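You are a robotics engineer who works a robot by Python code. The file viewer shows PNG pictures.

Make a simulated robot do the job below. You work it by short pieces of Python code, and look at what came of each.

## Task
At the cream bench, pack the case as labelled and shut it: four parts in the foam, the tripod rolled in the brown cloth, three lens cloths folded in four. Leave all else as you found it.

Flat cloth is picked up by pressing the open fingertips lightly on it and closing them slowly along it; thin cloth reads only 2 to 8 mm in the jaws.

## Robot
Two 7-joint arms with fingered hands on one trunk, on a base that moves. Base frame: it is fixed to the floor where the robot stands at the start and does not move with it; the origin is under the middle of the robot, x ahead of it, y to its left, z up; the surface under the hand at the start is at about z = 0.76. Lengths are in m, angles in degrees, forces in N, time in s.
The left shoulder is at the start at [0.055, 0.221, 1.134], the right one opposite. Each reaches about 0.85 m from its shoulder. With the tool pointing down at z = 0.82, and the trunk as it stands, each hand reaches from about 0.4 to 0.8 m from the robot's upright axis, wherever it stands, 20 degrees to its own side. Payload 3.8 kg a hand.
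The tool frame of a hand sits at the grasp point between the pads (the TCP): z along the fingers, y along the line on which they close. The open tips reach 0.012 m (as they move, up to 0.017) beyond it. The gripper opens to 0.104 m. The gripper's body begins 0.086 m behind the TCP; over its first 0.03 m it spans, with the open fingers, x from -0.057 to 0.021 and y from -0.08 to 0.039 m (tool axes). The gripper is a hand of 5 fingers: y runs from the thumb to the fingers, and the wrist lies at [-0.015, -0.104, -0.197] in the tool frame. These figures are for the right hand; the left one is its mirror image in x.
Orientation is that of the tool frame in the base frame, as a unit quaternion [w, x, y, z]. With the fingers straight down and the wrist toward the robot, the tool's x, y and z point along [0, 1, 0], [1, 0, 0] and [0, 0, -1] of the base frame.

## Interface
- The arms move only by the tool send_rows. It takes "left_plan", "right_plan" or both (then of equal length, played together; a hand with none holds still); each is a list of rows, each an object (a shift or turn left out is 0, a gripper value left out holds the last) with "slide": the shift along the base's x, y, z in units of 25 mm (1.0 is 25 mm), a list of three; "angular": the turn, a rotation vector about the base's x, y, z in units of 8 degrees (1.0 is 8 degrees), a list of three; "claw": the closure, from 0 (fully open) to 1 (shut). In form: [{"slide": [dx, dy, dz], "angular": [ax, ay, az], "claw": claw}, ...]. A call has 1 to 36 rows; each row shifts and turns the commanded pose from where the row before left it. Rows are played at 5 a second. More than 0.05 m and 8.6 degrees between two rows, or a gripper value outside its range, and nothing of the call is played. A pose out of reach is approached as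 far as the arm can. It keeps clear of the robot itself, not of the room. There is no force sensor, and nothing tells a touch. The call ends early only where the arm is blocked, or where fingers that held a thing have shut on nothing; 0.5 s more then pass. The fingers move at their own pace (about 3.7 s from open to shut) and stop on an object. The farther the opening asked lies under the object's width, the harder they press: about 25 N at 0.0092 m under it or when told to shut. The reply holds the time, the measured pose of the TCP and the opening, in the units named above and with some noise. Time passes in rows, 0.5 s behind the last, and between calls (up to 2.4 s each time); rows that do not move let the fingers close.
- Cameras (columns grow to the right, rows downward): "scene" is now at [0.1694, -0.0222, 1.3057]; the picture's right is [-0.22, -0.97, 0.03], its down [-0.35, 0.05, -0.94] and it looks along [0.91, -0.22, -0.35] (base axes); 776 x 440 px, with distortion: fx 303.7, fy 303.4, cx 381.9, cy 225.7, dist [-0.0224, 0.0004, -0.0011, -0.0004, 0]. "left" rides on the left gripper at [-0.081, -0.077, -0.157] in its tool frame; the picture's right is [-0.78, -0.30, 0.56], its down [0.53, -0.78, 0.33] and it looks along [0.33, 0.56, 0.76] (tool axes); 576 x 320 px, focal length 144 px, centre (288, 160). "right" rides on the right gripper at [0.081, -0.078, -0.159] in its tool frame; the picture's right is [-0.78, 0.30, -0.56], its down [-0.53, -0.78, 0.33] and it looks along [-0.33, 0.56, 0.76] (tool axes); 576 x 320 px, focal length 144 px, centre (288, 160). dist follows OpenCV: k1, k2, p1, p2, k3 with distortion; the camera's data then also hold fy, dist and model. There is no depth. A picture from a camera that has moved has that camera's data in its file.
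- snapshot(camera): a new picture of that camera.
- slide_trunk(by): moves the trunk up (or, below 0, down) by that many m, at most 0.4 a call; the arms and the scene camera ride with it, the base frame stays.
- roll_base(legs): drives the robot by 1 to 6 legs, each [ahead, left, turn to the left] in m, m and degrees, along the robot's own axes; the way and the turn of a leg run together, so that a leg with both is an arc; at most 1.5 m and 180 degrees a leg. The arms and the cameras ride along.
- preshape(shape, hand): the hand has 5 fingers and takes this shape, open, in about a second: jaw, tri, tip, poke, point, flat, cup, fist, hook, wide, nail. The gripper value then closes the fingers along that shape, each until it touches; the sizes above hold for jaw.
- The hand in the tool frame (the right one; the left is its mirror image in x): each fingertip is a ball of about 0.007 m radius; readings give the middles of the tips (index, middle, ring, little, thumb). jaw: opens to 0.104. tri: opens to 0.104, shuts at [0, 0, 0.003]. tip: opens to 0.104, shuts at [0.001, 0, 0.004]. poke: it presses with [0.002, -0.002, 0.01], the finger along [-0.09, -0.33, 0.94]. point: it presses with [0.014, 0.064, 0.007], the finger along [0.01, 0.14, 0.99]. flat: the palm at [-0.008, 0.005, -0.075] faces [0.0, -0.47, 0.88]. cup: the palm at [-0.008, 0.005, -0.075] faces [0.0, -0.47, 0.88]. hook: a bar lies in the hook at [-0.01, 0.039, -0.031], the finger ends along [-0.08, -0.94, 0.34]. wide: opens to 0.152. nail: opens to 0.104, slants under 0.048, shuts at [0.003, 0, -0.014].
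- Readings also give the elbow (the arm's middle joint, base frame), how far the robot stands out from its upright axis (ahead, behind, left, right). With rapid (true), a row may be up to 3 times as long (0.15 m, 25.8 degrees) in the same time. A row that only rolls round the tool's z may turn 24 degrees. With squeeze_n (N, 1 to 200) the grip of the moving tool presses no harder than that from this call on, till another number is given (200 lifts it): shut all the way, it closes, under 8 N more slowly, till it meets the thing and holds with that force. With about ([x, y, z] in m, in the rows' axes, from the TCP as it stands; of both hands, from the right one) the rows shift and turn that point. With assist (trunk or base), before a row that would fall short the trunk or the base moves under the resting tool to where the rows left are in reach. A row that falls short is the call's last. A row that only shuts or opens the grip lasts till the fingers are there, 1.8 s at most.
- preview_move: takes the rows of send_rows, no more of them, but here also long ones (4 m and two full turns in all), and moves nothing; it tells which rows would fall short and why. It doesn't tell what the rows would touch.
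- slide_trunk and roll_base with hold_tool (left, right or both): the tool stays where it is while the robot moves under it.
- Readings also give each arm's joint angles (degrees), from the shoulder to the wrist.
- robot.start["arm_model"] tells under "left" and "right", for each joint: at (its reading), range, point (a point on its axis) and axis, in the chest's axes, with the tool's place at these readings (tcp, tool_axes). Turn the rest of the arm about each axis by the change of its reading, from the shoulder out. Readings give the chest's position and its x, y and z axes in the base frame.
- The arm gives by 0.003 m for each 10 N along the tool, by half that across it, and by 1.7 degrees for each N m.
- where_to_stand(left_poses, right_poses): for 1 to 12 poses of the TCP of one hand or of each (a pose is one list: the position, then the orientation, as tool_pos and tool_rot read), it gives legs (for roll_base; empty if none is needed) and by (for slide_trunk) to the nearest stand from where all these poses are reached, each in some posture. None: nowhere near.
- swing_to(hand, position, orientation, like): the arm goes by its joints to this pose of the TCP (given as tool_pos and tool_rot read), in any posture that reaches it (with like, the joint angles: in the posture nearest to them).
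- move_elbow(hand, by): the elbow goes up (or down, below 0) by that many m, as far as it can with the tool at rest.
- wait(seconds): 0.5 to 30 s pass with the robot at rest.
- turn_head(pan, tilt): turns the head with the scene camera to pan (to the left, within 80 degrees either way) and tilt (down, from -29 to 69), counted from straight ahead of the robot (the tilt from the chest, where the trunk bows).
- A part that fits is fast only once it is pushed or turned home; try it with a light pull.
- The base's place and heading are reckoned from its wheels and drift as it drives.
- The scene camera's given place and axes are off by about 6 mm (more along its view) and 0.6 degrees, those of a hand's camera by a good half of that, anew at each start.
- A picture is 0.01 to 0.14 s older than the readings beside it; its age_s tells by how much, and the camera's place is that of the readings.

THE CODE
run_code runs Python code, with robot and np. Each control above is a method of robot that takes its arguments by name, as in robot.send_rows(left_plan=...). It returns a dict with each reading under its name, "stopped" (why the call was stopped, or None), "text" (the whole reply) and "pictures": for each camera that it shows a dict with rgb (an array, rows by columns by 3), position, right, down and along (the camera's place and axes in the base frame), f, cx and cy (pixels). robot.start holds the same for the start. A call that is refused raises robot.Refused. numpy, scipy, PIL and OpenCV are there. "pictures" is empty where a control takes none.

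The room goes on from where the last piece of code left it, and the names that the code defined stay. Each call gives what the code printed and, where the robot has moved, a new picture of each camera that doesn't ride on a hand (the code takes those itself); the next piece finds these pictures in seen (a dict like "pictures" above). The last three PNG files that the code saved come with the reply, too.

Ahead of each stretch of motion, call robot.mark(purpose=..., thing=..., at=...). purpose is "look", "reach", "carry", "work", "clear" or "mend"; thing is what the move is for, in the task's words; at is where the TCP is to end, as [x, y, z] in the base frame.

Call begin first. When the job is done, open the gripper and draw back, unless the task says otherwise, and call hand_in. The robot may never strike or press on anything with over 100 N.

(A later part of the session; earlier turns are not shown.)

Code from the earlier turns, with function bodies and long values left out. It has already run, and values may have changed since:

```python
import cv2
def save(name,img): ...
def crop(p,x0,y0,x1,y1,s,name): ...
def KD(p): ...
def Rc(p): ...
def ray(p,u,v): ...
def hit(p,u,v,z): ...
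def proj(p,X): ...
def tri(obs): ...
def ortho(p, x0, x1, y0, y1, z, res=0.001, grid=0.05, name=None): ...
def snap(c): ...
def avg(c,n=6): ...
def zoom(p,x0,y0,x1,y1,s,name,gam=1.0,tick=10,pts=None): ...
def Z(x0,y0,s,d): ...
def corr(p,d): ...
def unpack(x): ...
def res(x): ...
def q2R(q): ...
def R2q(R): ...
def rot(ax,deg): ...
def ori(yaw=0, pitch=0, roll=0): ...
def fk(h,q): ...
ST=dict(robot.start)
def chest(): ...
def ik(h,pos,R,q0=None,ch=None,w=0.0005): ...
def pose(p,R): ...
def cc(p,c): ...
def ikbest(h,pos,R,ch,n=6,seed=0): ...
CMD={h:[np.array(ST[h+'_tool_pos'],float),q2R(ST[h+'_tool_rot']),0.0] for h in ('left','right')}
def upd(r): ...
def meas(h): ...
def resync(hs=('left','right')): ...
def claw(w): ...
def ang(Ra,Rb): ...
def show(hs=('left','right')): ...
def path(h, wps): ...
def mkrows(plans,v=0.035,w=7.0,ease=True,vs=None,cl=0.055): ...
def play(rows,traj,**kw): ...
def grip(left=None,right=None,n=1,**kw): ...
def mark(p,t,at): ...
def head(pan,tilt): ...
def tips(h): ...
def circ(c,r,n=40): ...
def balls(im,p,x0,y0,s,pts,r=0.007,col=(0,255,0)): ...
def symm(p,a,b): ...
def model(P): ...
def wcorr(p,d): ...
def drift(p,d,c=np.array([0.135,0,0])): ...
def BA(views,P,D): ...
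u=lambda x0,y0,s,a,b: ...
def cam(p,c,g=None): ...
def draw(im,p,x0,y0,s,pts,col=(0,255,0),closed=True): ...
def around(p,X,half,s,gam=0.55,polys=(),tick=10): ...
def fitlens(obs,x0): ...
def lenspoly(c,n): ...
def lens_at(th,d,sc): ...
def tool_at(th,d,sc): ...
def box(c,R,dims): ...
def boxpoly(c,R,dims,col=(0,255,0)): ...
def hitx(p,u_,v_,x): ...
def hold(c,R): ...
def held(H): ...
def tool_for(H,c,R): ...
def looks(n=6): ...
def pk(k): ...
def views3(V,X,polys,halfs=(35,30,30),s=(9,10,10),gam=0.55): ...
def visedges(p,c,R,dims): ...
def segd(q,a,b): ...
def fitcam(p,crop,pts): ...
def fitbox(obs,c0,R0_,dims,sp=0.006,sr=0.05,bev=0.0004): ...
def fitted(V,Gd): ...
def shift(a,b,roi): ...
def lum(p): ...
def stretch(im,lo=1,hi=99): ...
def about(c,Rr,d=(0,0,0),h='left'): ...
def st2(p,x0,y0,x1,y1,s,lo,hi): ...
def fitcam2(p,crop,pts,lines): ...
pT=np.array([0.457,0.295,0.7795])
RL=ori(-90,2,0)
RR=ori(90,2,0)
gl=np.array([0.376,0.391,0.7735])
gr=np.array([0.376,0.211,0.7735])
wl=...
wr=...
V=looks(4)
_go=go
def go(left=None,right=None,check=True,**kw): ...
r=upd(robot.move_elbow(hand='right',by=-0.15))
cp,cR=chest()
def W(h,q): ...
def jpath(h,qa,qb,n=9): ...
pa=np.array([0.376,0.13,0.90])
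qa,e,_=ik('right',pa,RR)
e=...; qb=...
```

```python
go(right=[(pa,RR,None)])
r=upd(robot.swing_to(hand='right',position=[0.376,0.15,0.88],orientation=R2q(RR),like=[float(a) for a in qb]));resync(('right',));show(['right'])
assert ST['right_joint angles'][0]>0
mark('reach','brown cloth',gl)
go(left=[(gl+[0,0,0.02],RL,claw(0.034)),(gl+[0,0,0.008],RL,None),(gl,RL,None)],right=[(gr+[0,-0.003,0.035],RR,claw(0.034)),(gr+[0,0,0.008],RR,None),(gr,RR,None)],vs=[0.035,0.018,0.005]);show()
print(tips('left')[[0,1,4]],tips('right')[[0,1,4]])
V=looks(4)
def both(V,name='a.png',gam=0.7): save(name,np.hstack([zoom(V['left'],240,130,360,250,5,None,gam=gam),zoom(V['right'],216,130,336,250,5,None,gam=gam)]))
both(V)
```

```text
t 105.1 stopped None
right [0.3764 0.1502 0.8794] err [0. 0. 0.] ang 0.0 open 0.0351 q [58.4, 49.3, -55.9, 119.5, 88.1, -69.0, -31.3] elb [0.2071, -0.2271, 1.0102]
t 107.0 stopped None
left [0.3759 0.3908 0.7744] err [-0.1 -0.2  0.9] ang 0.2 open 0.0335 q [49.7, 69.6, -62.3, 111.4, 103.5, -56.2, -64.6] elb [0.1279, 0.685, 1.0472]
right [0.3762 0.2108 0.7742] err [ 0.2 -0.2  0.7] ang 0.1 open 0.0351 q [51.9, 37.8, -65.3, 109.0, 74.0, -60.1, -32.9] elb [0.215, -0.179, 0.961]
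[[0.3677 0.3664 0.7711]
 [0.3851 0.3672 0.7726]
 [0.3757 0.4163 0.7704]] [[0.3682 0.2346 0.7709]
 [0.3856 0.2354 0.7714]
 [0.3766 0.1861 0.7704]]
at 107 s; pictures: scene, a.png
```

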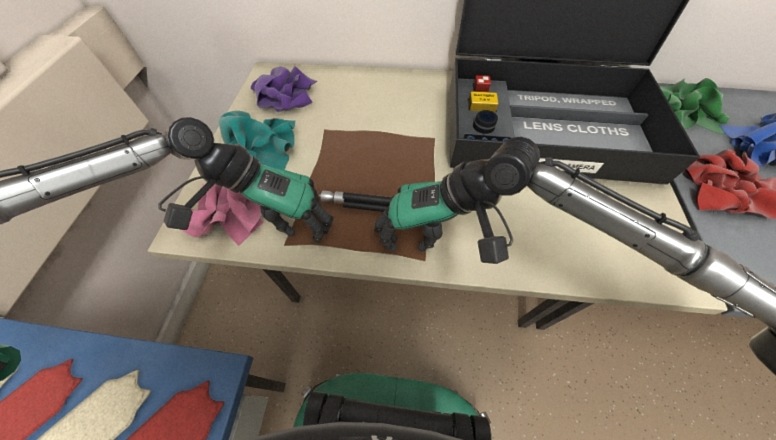

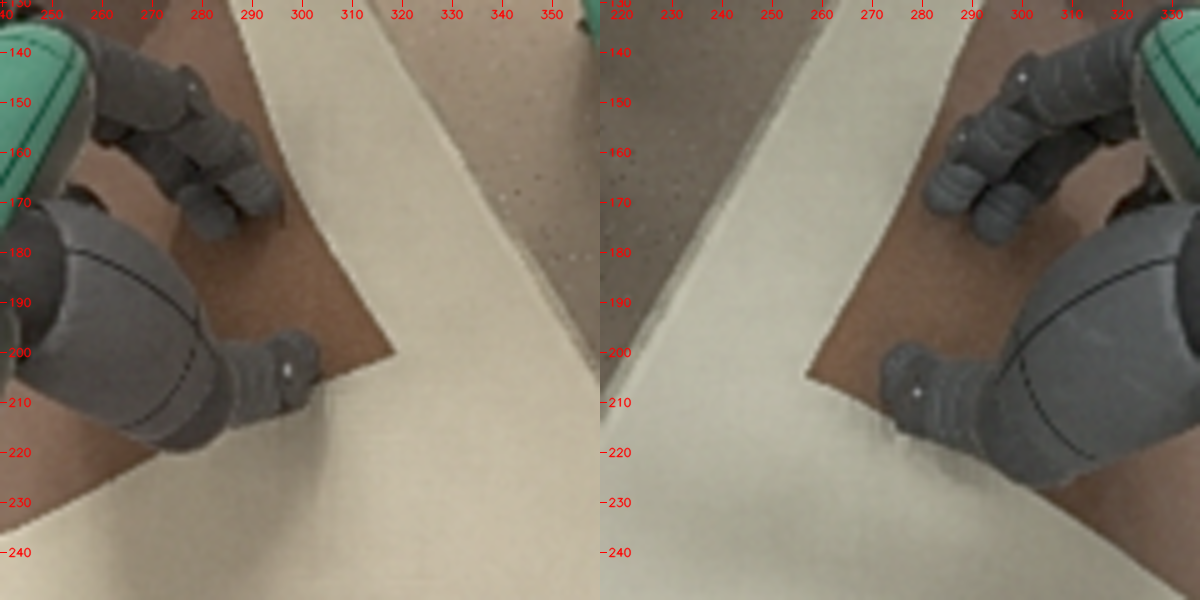

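```python
def err(h): return meas(h)[0]-CMD[h][0]
go(left=[(gl+[0,-0.002,-0.004],None,None)],right=[(gr+[0,0.001,-0.004],None,None)],v=0.004);show()
print(ST['left_fingertips'],ST['right_fingertips'])
```

```text
t 107.9 stopped None
left [0.376  0.3891 0.774 ] err [0.  0.1 4.5] ang 0.5 open 0.0339 q [49.8, 69.2, -62.4, 111.4, 102.7, -56.2, -63.8] elb [0.1301, 0.6841, 1.0459]
right [0.3756 0.2112 0.7711] err [-0.4 -0.8  1.6] ang 0.2 open 0.0351 q [51.7, 37.6, -65.5, 108.6, 73.7, -59.9, -33.1] elb [0.215, -0.1779, 0.96]
[[-0.0082, 0.0243, 0.0041], [0.0092, 0.0235, 0.0027], [0.0245, -0.0075, -0.054], [0.0374, -0.0086, -0.0621], [-0.0004, -0.0257, 0.0025]] [[0.008, 0.0237, 0.0041], [-0.0094, 0.0245, 0.0037], [-0.0253, -0.0063, -0.0548], [-0.0367, -0.0075, -0.0621], [-0.0004, -0.0248, 0.0029]]
at 108 s; pictures: scene
```

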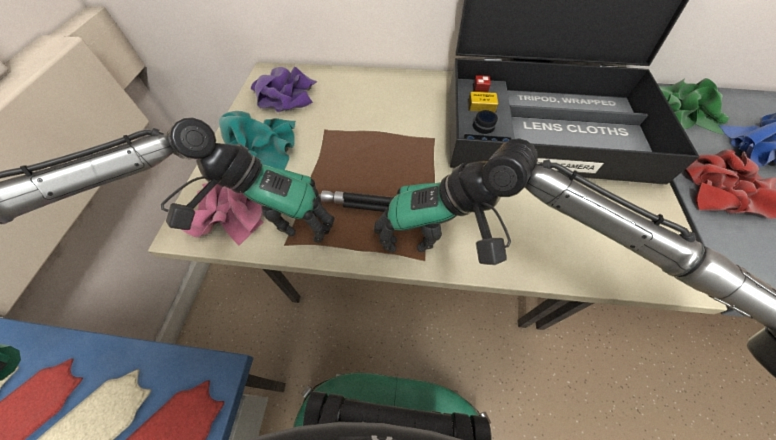

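```python
mark('work','brown cloth',[0.376,0.374,0.772])
pl_=np.array([0.376,0.389,0.7720]);pr_=np.array([0.376,0.212,0.7688])
go(left=[(pl_+[0,-0.002,0],None,claw(0.030)),(pl_+[0,-0.014,0],None,1.0)],right=[(pr_+[0,0.002,0],None,claw(0.030)),(pr_+[0,0.014,0],None,1.0)],cl=0.04,ease=False,squeeze_n=20)
show();print(ST['left_fingertips'],ST['right_fingertips'])
V=looks(4);both(V)
zoom(V['scene'],250,160,470,280,5,'b.png',gam=0.8)
```

```text
t 110.2 stopped None
left [0.3762 0.3745 0.7731] err [ 0.2 -0.5  1.1] ang 0.2 open 0.0023 q [50.1, 67.4, -62.7, 111.9, 100.9, -56.0, -61.5] elb [0.1359, 0.68, 1.0399]
right [0.3758 0.2253 0.7691] err [-0.2 -0.7  0.3] ang 0.2 open 0.0043 q [52.0, 35.2, -66.2, 107.5, 72.3, -59.9, -31.9] elb [0.2201, -0.1679, 0.9561]
[[-0.0076, 0.0049, 0.0024], [0.009, 0.0039, 0.002], [0.0256, -0.0048, -0.0654], [0.0374, -0.0066, -0.0699], [0.0001, 0.0001, -0.0006]] [[0.0086, 0.0062, 0.0021], [-0.0102, 0.0056, 0.0011], [-0.0255, -0.0074, -0.0587], [-0.0363, -0.008, -0.0663], [0.0003, 0.0012, -0.0006]]
at 110 s; pictures: scene, a.png, b.png
```

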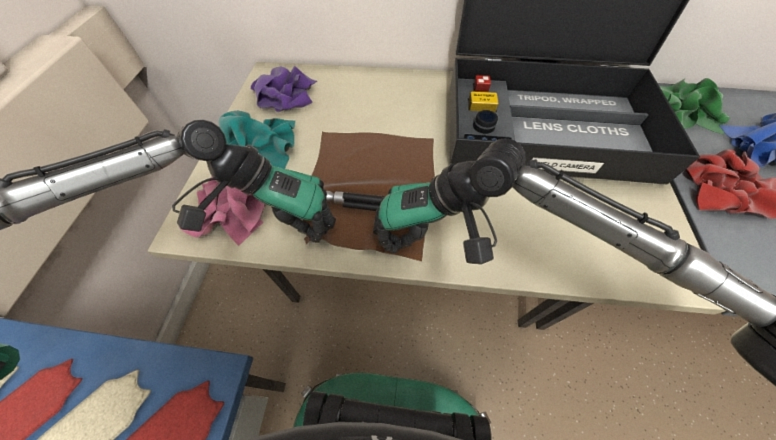

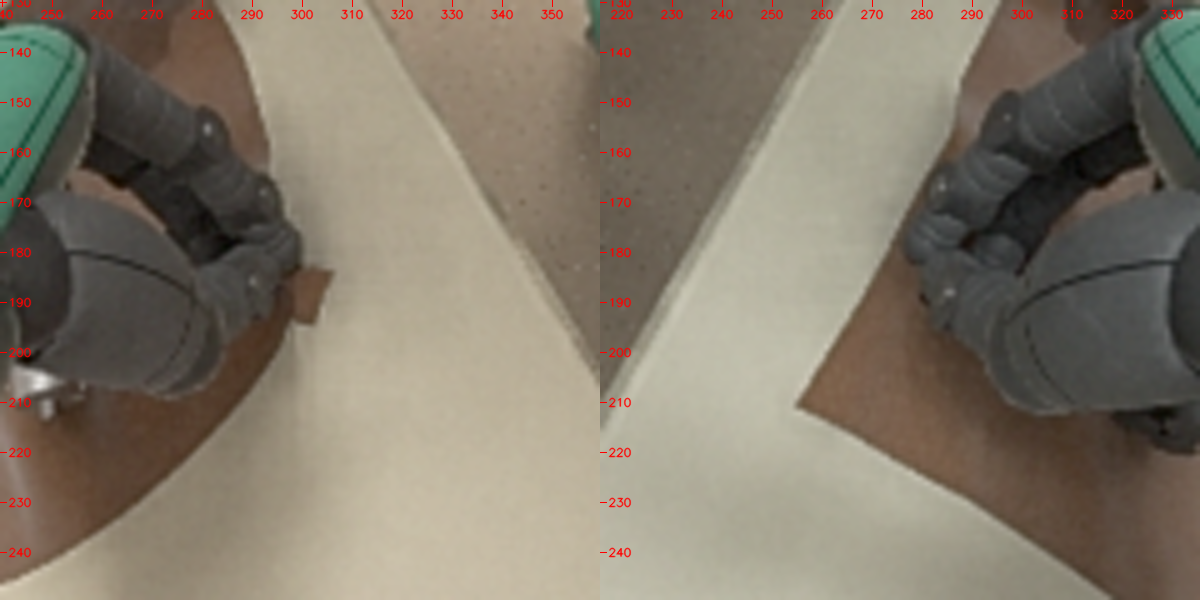

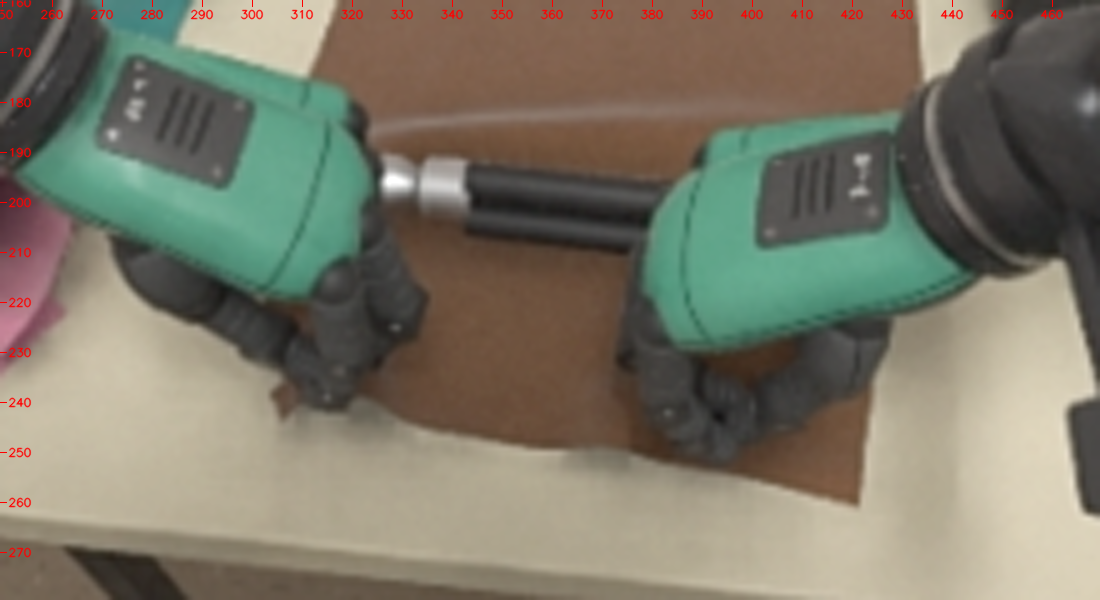

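```python
mark('mend','brown cloth',gr)
go(left=[(CMD['left'][0]+[0.002,0,0.022],None,None)],right=[(CMD['right'][0]+[0,-0.008,0.022],None,claw(0.02))],v=0.008)
show();print(ST['left_fingertips'],ST['right_fingertips'])
V=looks(4);both(V)
zoom(V['scene'],250,160,470,280,5,'b.png',gam=0.8)
```

```text
t 111.7 stopped None
left [0.3776 0.3749 0.7947] err [-0.4 -0.1  0.7] ang 0.2 open 0.0 q [51.5, 68.5, -61.2, 113.6, 101.9, -58.0, -59.7] elb [0.135, 0.6831, 1.0459]
right [0.3756 0.2172 0.7913] err [-0.4 -0.8  0.5] ang 0.1 open 0.0203 q [53.2, 37.0, -64.5, 110.3, 74.0, -61.9, -30.6] elb [0.2201, -0.1761, 0.9641]
[[-0.0086, 0.0044, 0.0034], [0.01, 0.0013, 0.0002], [0.0254, -0.0041, -0.066], [0.0374, -0.0062, -0.071], [0.0003, 0.0036, -0.0013]] [[0.0089, 0.0171, 0.0039], [-0.0085, 0.0174, 0.0032], [-0.0252, -0.0065, -0.0549], [-0.0362, -0.0083, -0.0624], [-0.0001, -0.0178, 0.0025]]
at 112 s; pictures: scene, a.png, b.png
```

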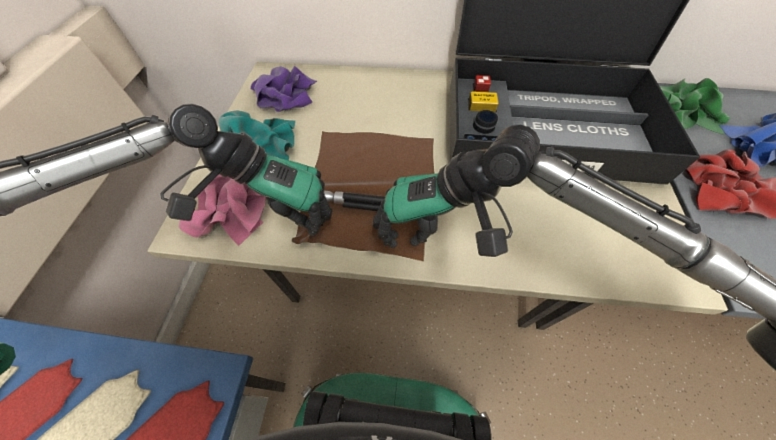

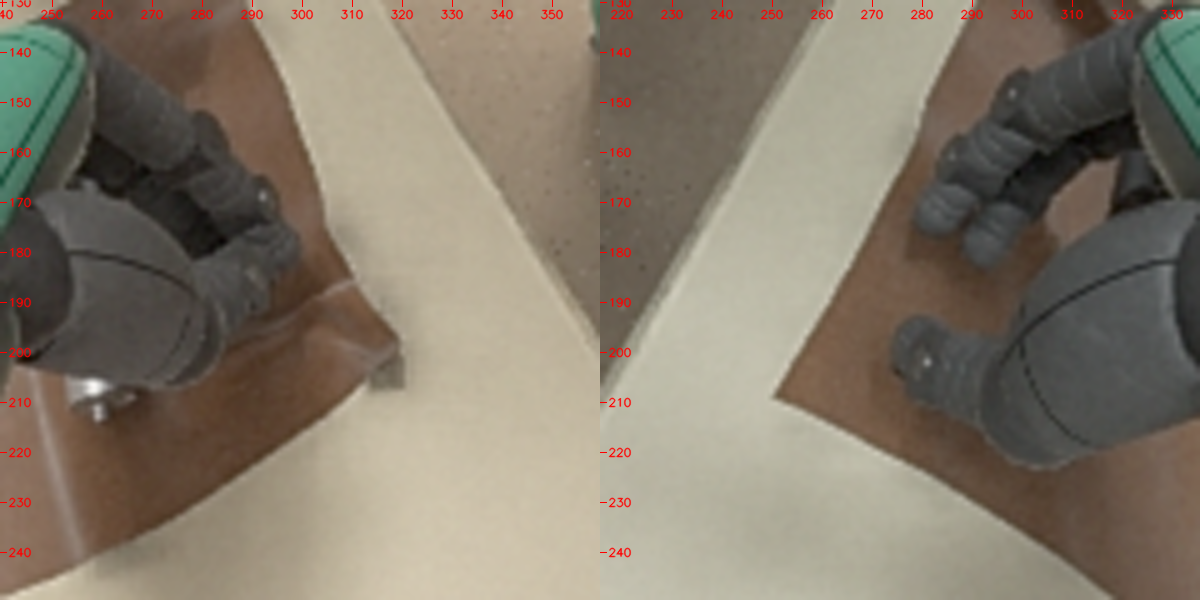

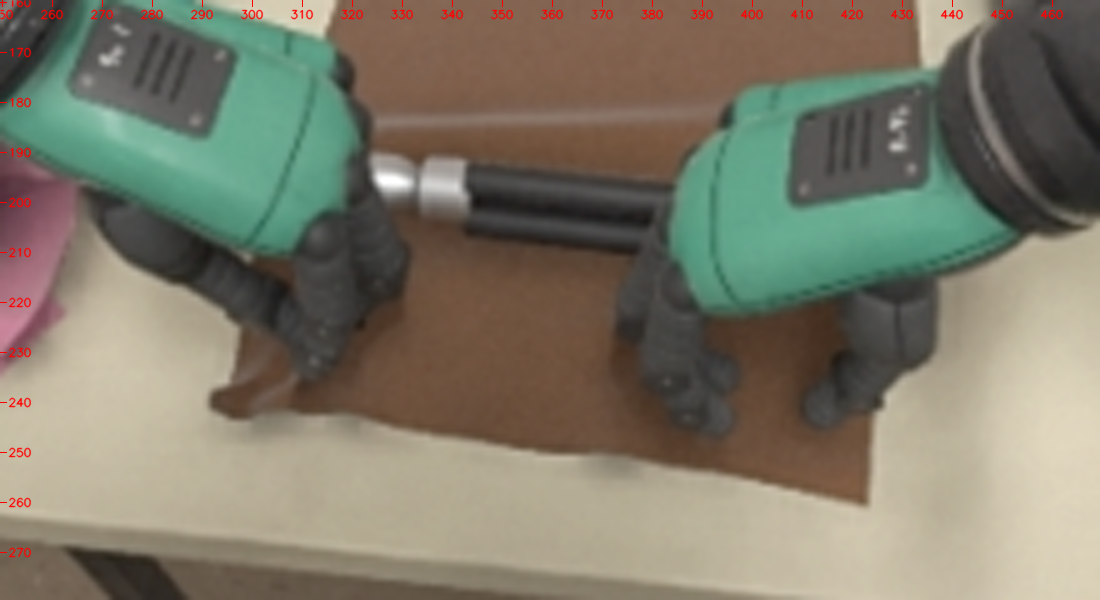

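```python
RL=ori(-45,2,0);RR=ori(45,2,0)
mark('mend','brown cloth',[0.385,0.39,0.773])
go(left=[([0.383,0.392,0.815],RL,claw(0.04))],right=[([0.383,0.205,0.815],RR,claw(0.05))])
upd(robot.preshape(shape='jaw',hand='left'));upd(robot.preshape(shape='jaw',hand='right'))
CMD['left'][2]=CMD['right'][2]=0.0
show();print(ST['left_fingertips'],ST['right_fingertips'])
V=looks(4)
def orth3(V,x0,x1,y0,y1,z=0.764,res=0.0007,cams_=('left','scene','right'),name='a.png',grid=0.05,pts=None,gam=0.8):
    ims=[]
    for c in cams_:
        q=cam(V[c],c,'h2' if c=='scene' else None)
        if gam!=1: q=dict(q);q['rgb']=(255*(q['rgb']/255.)**gam).astype(np.uint8)
        im=ortho(q,x0,x1,y0,y1,z,res=res,grid=grid)
        if pts is not None:
            for a in pts: cv2.circle(im,(int((y1-a[1])/res),int((x1-a[0])/res)),int(0.007/res),(255,0,0),1,cv2.LINE_AA)
        ims.append(im)
    save(name,np.hstack(ims))
orth3(V,0.32,0.54,0.14,0.46,res=0.0007,grid=0.02,pts=np.r_[tips('left'),tips('right')])
```

```text
t 115.7 stopped None
left [0.3832 0.3914 0.8155] err [ 0.2 -0.6  0.5] ang 0.2 open 0.0948 q [46.5, 81.6, -60.6, 131.3, 64.6, -39.0, 7.7] elb [0.088, 0.706, 1.0889]
right [0.3834 0.204  0.8151] err [ 0.4 -1.   0.1] ang 0.3 open 0.101 q [45.8, 38.9, -61.5, 126.2, 34.4, -69.4, 28.1] elb [0.1939, -0.1842, 0.947]
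[[-0.0064, 0.0582, 0.0033], [0.0104, 0.0582, 0.0042], [0.0275, 0.0598, -0.0003], [0.0428, 0.0545, -0.0168], [0.0003, -0.0584, 0.0014]] [[0.0063, 0.0576, 0.0027], [-0.0106, 0.0582, 0.0035], [-0.0275, 0.0503, 0.0016], [-0.0435, 0.0487, -0.0157], [0.0006, -0.0595, 0.0009]]
at 116 s; pictures: scene, a.png
```

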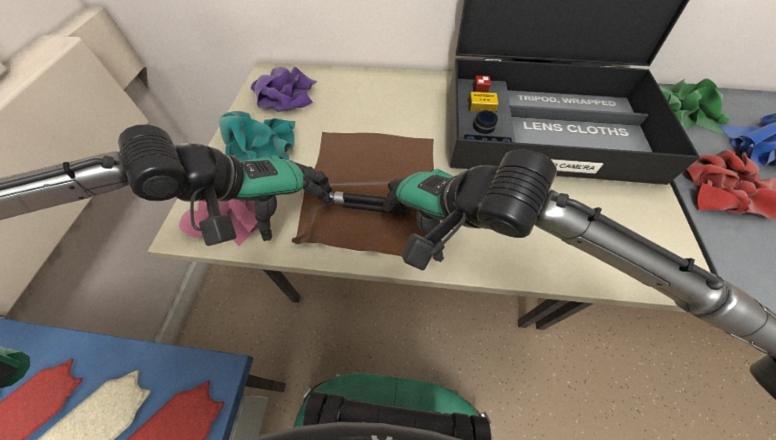

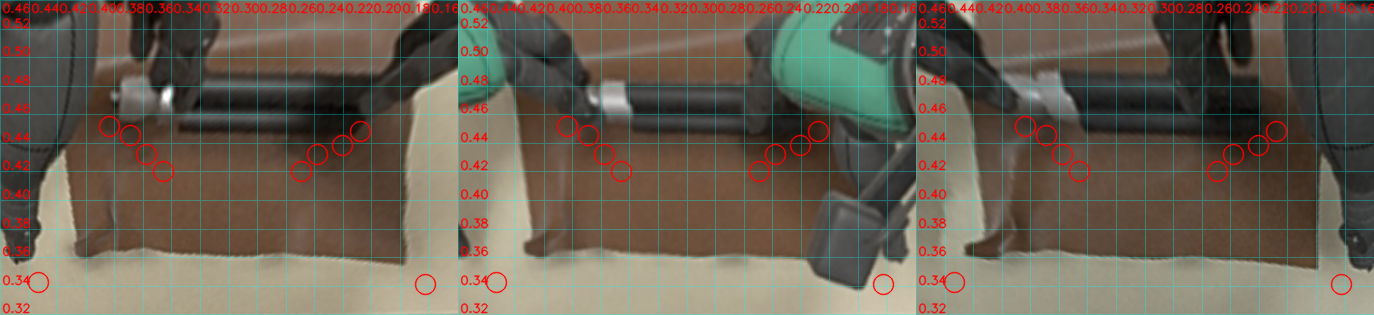

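```python
RL=ori(-48,2,0);RR=ori(48,2,0)
def at_thumb(xy,R,w,z): 
    d=R[:,1].copy();d[2]=0;d/=np.linalg.norm(d);return np.r_[xy,z]+d*(w/2+0.007)
W0=0.046
gl=at_thumb([0.371,0.398],RL,W0,0.7705);gr=at_thumb([0.365,0.190],RR,W0,0.7675)
mark('reach','brown cloth',gl)
go(left=[(gl+[-0.006,0.004,0.035],RL,claw(W0+0.004)),(gl+[0,0,0.009],RL,claw(W0)),(gl,RL,None)],right=[(gr+[-0.003,-0.002,0.035],RR,claw(W0+0.004)),(gr+[0,0,0.009],RR,claw(W0)),(gr,RR,None)],vs=[0.03,0.014,0.005]);show()
print(tips('left'),tips('right'))
V=looks(4);both(V)
```

```text
t 119.5 stopped None
left [0.3926 0.3732 0.7757] err [ 1.5 -2.5  5.2] ang 1.3 open 0.0464 q [46.3, 74.7, -65.6, 125.4, 59.7, -36.2, 4.7] elb [0.1079, 0.6949, 1.06]
right [0.385  0.2116 0.7713] err [-0.1 -0.7  3.8] ang 0.5 open 0.046 q [43.2, 37.5, -64.4, 120.3, 32.4, -62.8, 23.7] elb [0.1871, -0.178, 0.9369]
[[0.4078 0.3469 0.7733]
 [0.4202 0.3568 0.7736]
 [0.4338 0.3687 0.778 ]
 [0.4465 0.3773 0.7918]
 [0.3717 0.3961 0.7716]] [[0.4012 0.238  0.7688]
 [0.4132 0.2267 0.7684]
 [0.4251 0.2159 0.7721]
 [0.4389 0.2069 0.7846]
 [0.365  0.1887 0.7678]]
at 120 s; pictures: scene, a.png
```

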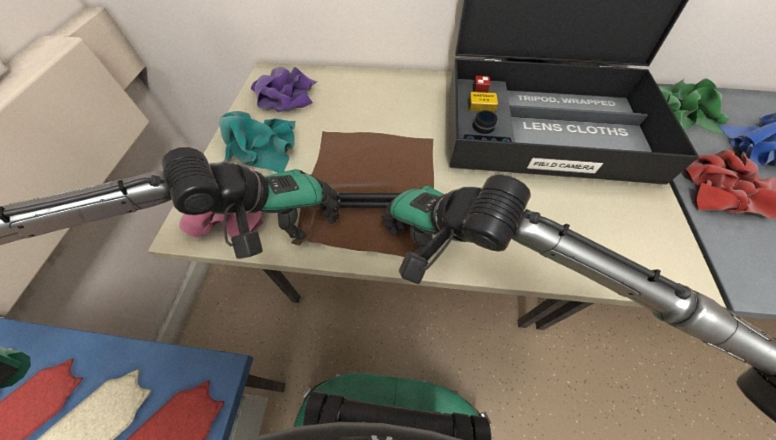

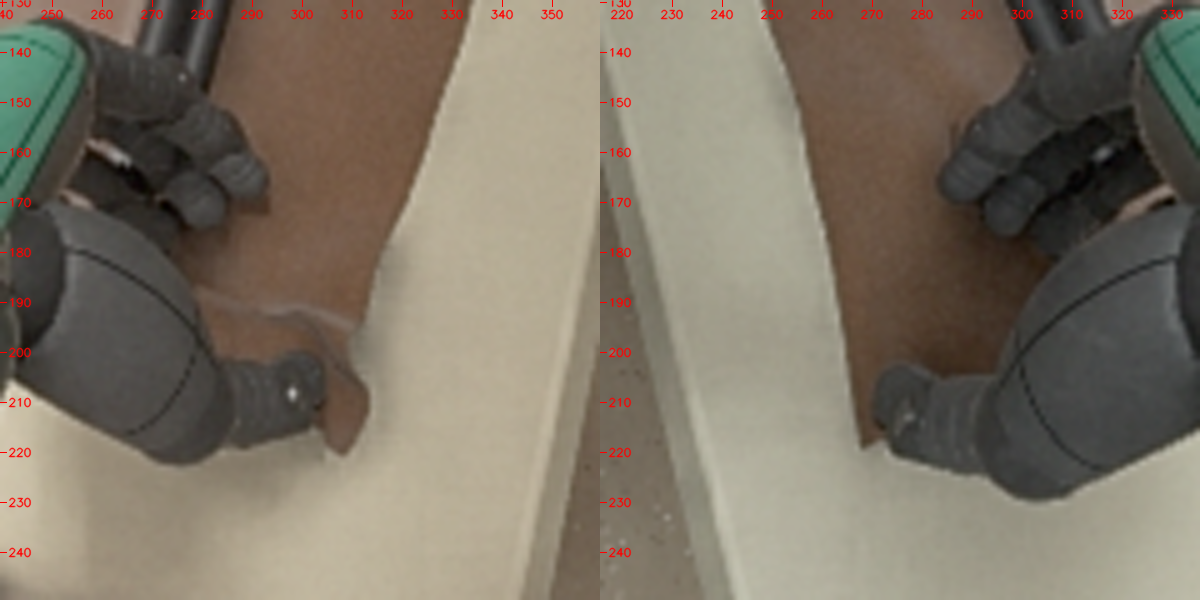

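```python
def fwd(h): 
    d=CMD[h][1][:,1].copy();d[2]=0;return d/np.linalg.norm(d)
mark('work','brown cloth',gl)
go(left=[(gl+fwd('left')*0.002+[0,0,0.0005],None,claw(0.020))],right=[(gr+fwd('right')*0.012,None,claw(0.020))],cl=0.04,ease=False,squeeze_n=200);show()
print(tips('left'),tips('right'))
V=looks(4);both(V)
```

```text
t 121.5 stopped None
left [0.3937 0.3711 0.7776] err [ 1.3 -3.1  6.6] ang 1.6 open 0.0187 q [46.5, 74.4, -65.4, 125.7, 59.2, -36.7, 5.1] elb [0.109, 0.6949, 1.0591]
right [0.3919 0.2199 0.7695] err [-1.2 -1.3  2. ] ang 0.4 open 0.0191 q [43.9, 35.5, -64.6, 118.1, 32.3, -62.8, 23.2] elb [0.1929, -0.169, 0.934]
[[0.3965 0.3585 0.7756]
 [0.4105 0.3678 0.7757]
 [0.4234 0.3782 0.7794]
 [0.4371 0.3836 0.7921]
 [0.3915 0.3718 0.7793]] [[0.3974 0.235  0.7673]
 [0.4113 0.2255 0.7674]
 [0.4206 0.2123 0.7699]
 [0.4346 0.2032 0.7817]
 [0.3852 0.2133 0.7683]]
at 122 s; pictures: scene, a.png
```

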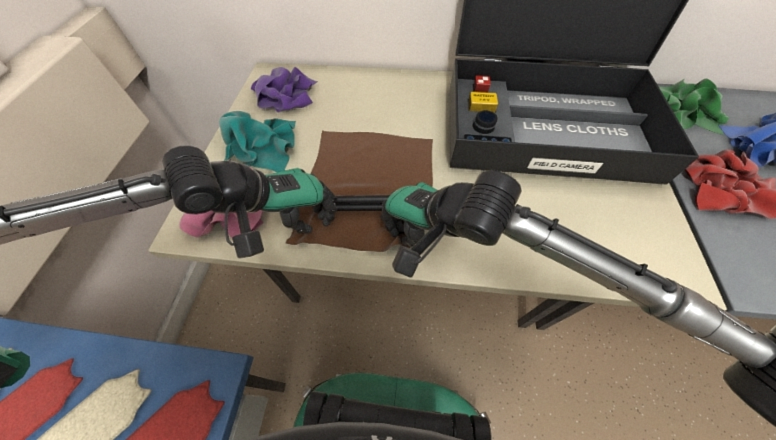

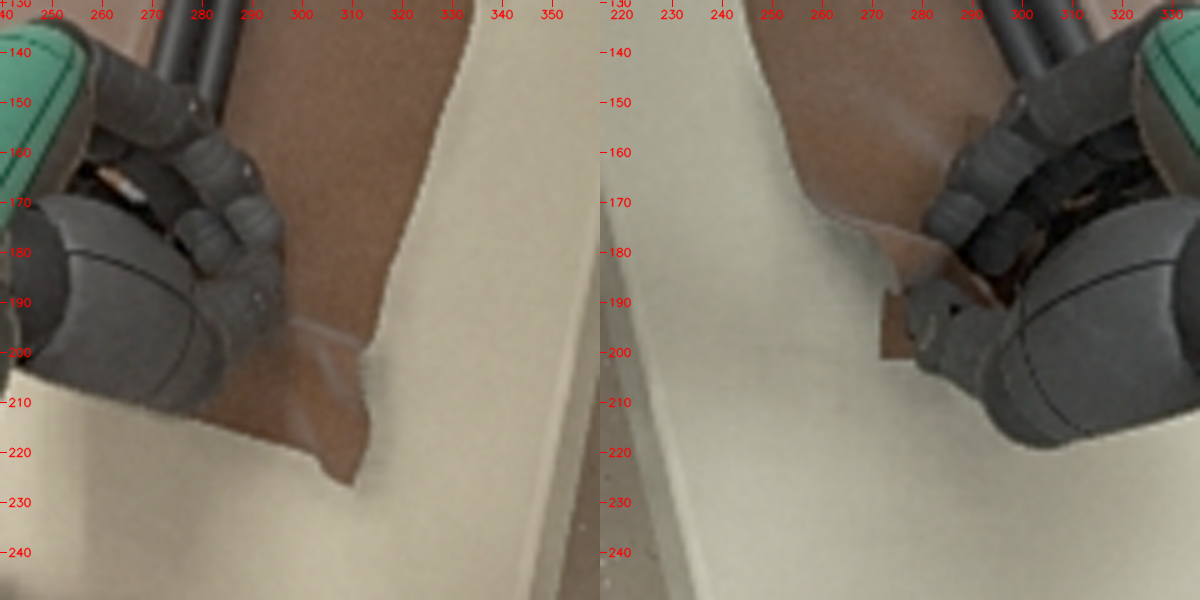

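```python
RL=ori(-70,2,0)
gl=at_thumb([0.368,0.399],RL,W0,0.7705)
pl0=CMD['left'][0].copy();pr0=CMD['right'][0].copy();fr=fwd('right')
mark('mend','brown cloth',gl)
go(left=[(pl0+[-0.002,0.002,0.022],None,None),(gl+[0,0,0.02],RL,claw(W0)),(gl+[0,0,0.009],RL,None),(gl,RL,None)],
   right=[(pr0+fr*0.004+[0,0,-0.0005],None,claw(0.012)),(pr0+fr*0.009+[0,0,-0.001],None,1.0),(None,None,None),(None,None,None)],vs=[0.012,0.012,0.012,0.005]);show()
print(tips('left'),tips('right'),ST['right_fingertips'])
V=looks(4);both(V)
```

```text
t 124.4 stopped None
left [0.3788 0.3704 0.7741] err [ 0.5 -0.4  3.6] ang 0.3 open 0.0456 q [48.6, 72.4, -64.9, 119.6, 87.3, -42.4, -34.7] elb [0.118, 0.6909, 1.0541]
right [0.3991 0.2272 0.7695] err [-0.  -0.7  3. ] ang 0.3 open 0.0066 q [44.5, 33.9, -64.6, 116.4, 32.2, -62.6, 23.0] elb [0.1967, -0.162, 0.9321]
[[0.3835 0.3405 0.7712]
 [0.3995 0.3462 0.7713]
 [0.4152 0.3524 0.7749]
 [0.4294 0.3548 0.7876]
 [0.3688 0.399  0.7698]] [[0.4002 0.2411 0.7673]
 [0.4129 0.227  0.7675]
 [0.4237 0.2144 0.7704]
 [0.4371 0.2046 0.7819]
 [0.3996 0.229  0.7709]] [[0.0084, 0.011, 0.0026], [-0.0104, 0.009, 0.0024], [-0.0269, 0.0069, -0.0006], [-0.0434, 0.0089, -0.0119], [0.0008, 0.0017, -0.0013]]
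at 125 s; pictures: scene, a.png
```

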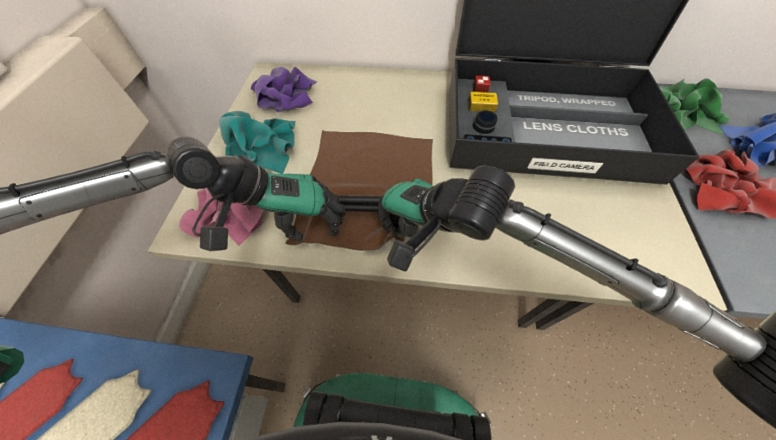

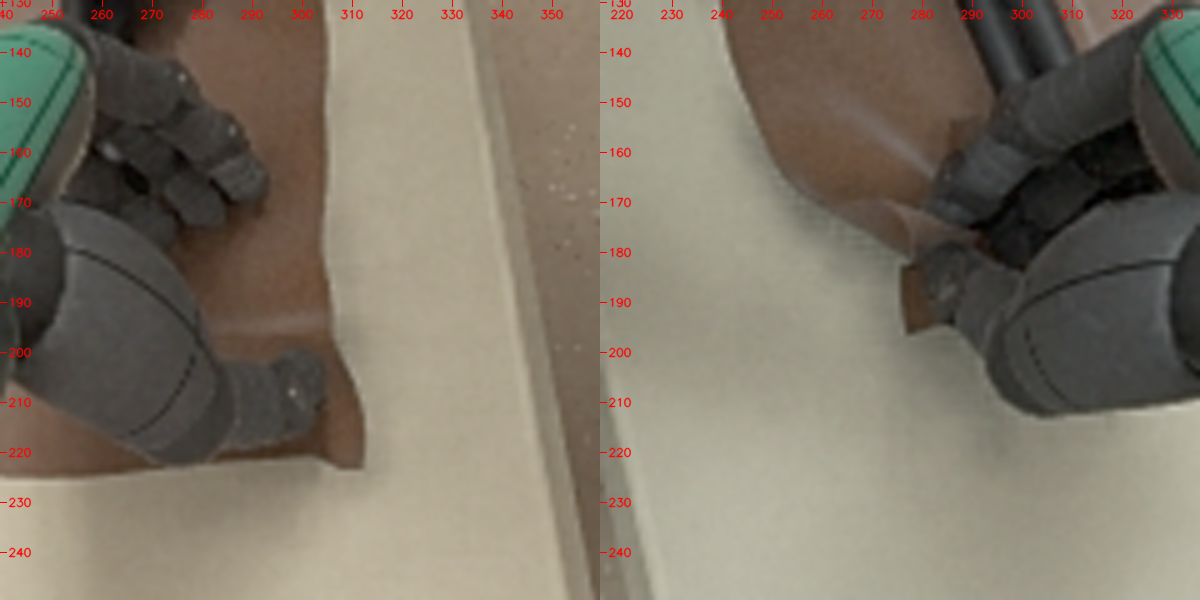

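```python
mark('work','brown cloth',gl+fwd('left')*0.017)
go(left=[(gl+fwd('left')*0.010+[0,0,-0.0005],None,claw(0.02)),(gl+fwd('left')*0.017+[0,0,-0.0015],None,1.0)],cl=0.04,ease=False,squeeze_n=15)
show(['left']);print(ST['left_fingertips'])
V0=looks(3);both(V0,'b.png')
go(left=[(CMD['left'][0]+[0.004,0,0.028],None,None)],right=[(CMD['right'][0]+[0.002,0,0.028],None,None)],v=0.008,squeeze_n=15);show();print(ST['left_fingertips'],ST['right_fingertips'])
V=looks(4);both(V)
```

```text
t 127.4 stopped None
left [0.384  0.3539 0.7725] err [-0.1 -0.9  3.5] ang 0.2 open 0.0078 q [49.1, 69.2, -65.1, 118.8, 84.5, -43.1, -31.9] elb [0.1279, 0.6841, 1.0439]
[[-0.0061, 0.0086, 0.0029], [0.0108, 0.007, 0.0023], [0.027, 0.0065, -0.0003], [0.0435, 0.0077, -0.0123], [0.0005, -0.0032, 0.0002]]
t 128.9 stopped None
left [0.3887 0.3546 0.7975] err [ 0.6 -0.2  0.5] ang 0.2 open 0.0039 q [51.1, 70.1, -63.2, 120.5, 86.2, -46.2, -30.5] elb [0.1291, 0.6861, 1.051]
right [0.4011 0.2273 0.7947] err [-0.  -0.6  0.2] ang 0.4 open 0.0035 q [46.6, 33.7, -63.0, 118.5, 34.8, -66.4, 23.2] elb [0.205, -0.1609, 0.938]
[[-0.0061, 0.0089, 0.0041], [0.0107, 0.0072, 0.0021], [0.0271, 0.0041, 0.0008], [0.0423, 0.0057, -0.0117], [0.0005, -0.0032, 0.0002]] [[0.0057, 0.0117, 0.0044], [-0.011, 0.0083, 0.0032], [-0.0275, 0.0048, 0.0005], [-0.0422, 0.0073, -0.0123], [0.0, 0.0007, 0.0007]]
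at 129 s; pictures: scene, b.png, a.png
```

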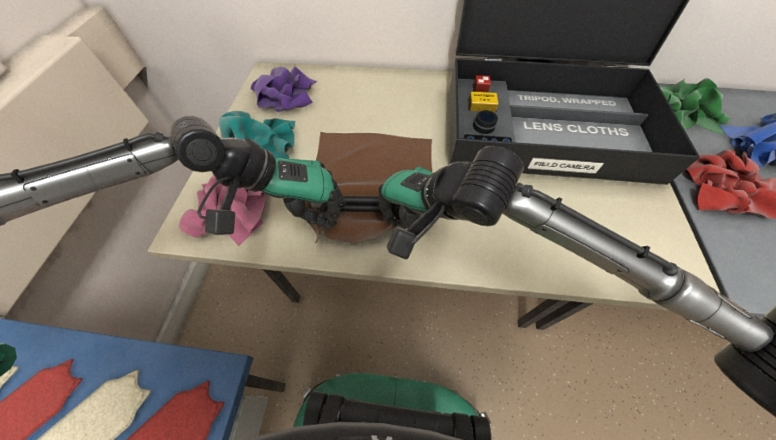

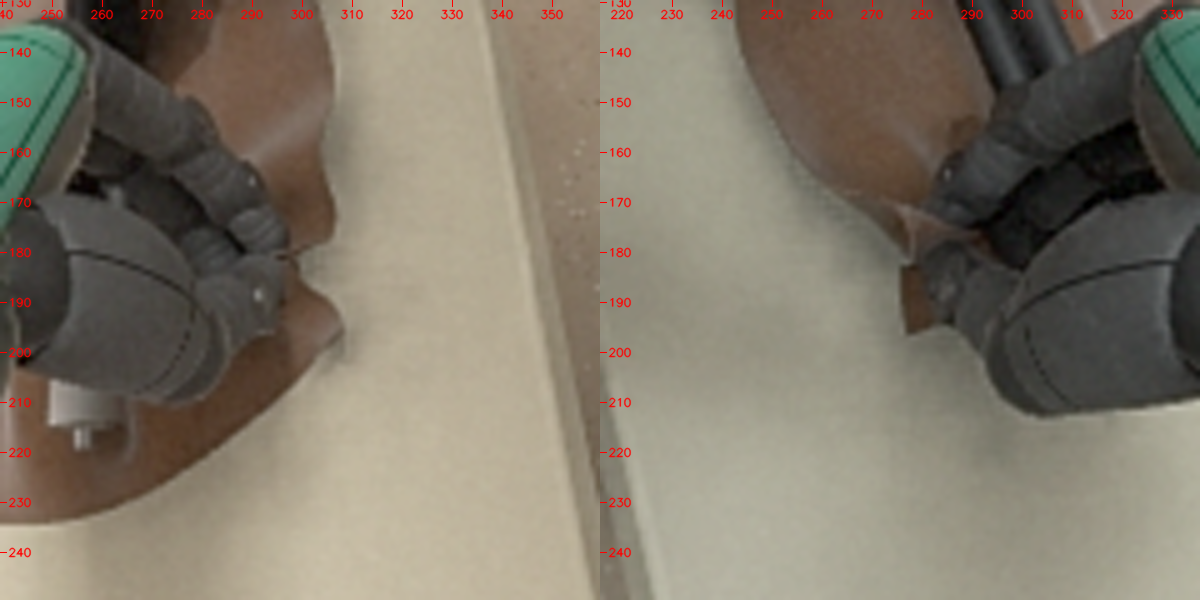

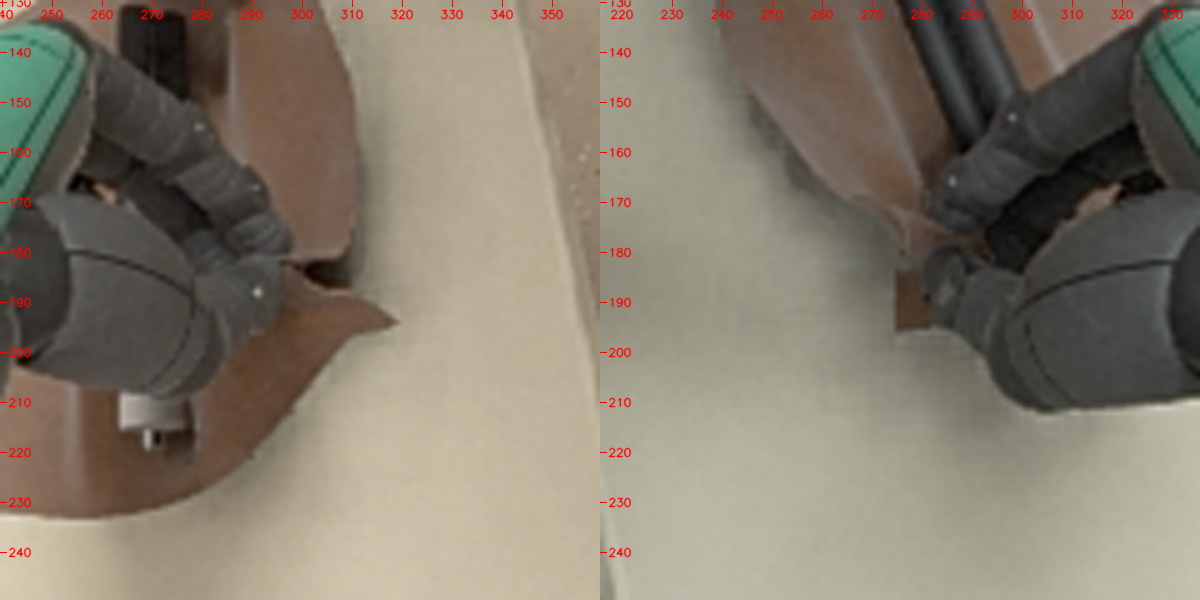

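```python
RL0,RR0_=CMD['left'][1].copy(),CMD['right'][1].copy()
def ry(a,R): return rot('y',a)@R
wl=[([0.415,0.354,0.818],ry(4,RL0),None),([0.455,0.354,0.823],ry(8,RL0),None),([0.505,0.354,0.814],ry(12,RL0),None),([0.542,0.354,0.797],ry(14,RL0),None)]
wr=[([0.424,0.228,0.814],ry(4,RR0_),None),([0.462,0.228,0.820],ry(8,RR0_),None),([0.510,0.228,0.813],ry(12,RR0_),None),([0.547,0.228,0.795],ry(14,RR0_),None)]
mark('work','brown cloth',wl[-1][0])
go(left=wl,right=wr,v=0.014,squeeze_n=15);show()
V=looks(4);both(V)
zoom(V['scene'],250,90,470,260,5,'b.png',gam=0.8)
```

```text
t 132.4 stopped None
left [0.5417 0.3533 0.7974] err [-0.3 -0.7  0.4] ang 0.4 open 0.0035 q [68.2, 37.0, -62.7, 67.3, 98.3, -72.2, -46.4] elb [0.2559, 0.576, 1.019]
right [0.5467 0.2274 0.7954] err [-0.3 -0.6  0.4] ang 0.3 open 0.0035 q [63.0, 15.7, -57.2, 72.2, 61.9, -67.6, -2.1] elb [0.2791, -0.0761, 0.979]
at 132 s; pictures: scene, a.png, b.png
```

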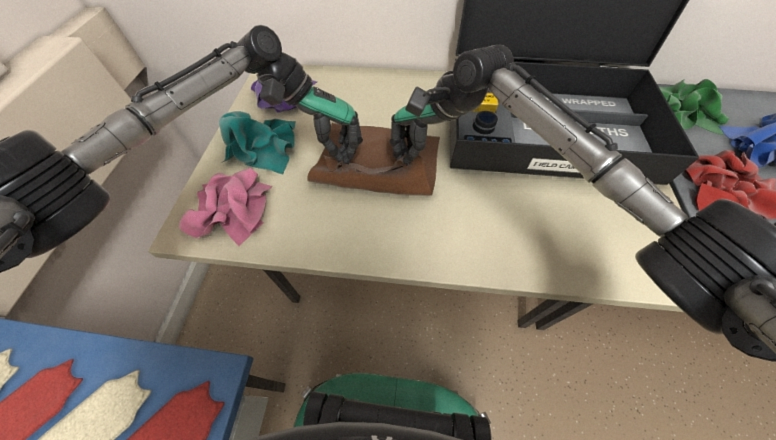

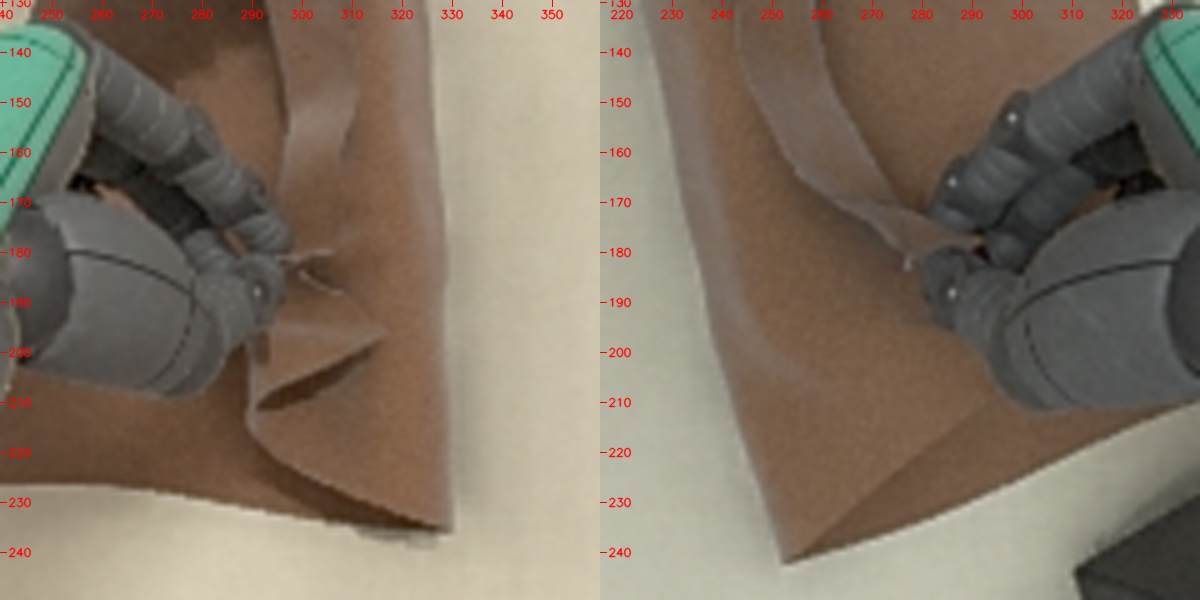

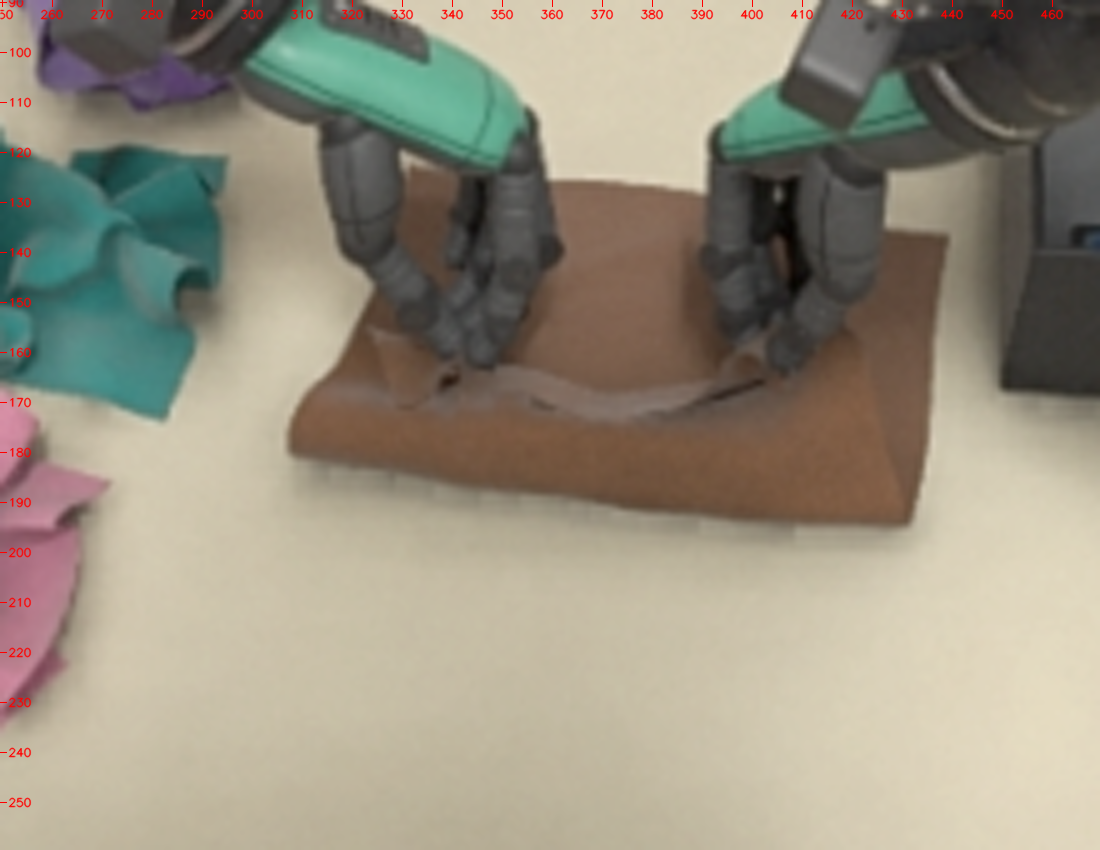

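```python
Sc=cam(V['scene'],'scene','h2');print(hit(Sc,370,188.5,0.768),hit(Sc,332,123,0.764),hit(Sc,439,136.5,0.764))
pl0=np.array([0.560,0.354,0.783]);pr0=np.array([0.563,0.228,0.781])
go(left=[(pl0,None,None)],right=[(pr0,None,None)],v=0.01,squeeze_n=15)
mark('clear','brown cloth',pl0+[0.01,0.03,0.07])
go(left=[(pl0+[0.002,0.008,0.003],None,claw(0.022)),(pl0+[0.012,0.018,0.03],None,claw(0.03)),(pl0+[0.0,0.04,0.075],RL0,None)],right=[(pr0+[0.0,-0.006,0.003],None,claw(0.022)),(pr0+[0.01,-0.012,0.03],None,claw(0.03)),(pr0+[-0.01,-0.03,0.09],RR0_,None)],vs=[0.01,0.015,0.03]);show()
V=looks(4);both(V)
zoom(V['scene'],250,90,470,260,5,'b.png',gam=0.8)
```

```text
[0.495  0.2916 0.768 ] [0.6786 0.4094 0.764 ] [0.6609 0.1623 0.764 ]
t 136.3 stopped None
left [0.5604 0.3935 0.8582] err [ 0.4 -0.5  0.2] ang 0.2 open 0.0281 q [68.9, 48.0, -59.2, 80.0, 98.0, -66.3, -49.2] elb [0.2279, 0.6208, 1.041]
right [0.5529 0.1969 0.8717] err [-0.1 -1.1  0.7] ang 0.3 open 0.0304 q [63.9, 26.5, -55.5, 91.7, 56.0, -66.7, 3.2] elb [0.2691, -0.13, 0.992]
at 136 s; pictures: scene, a.png, b.png
```

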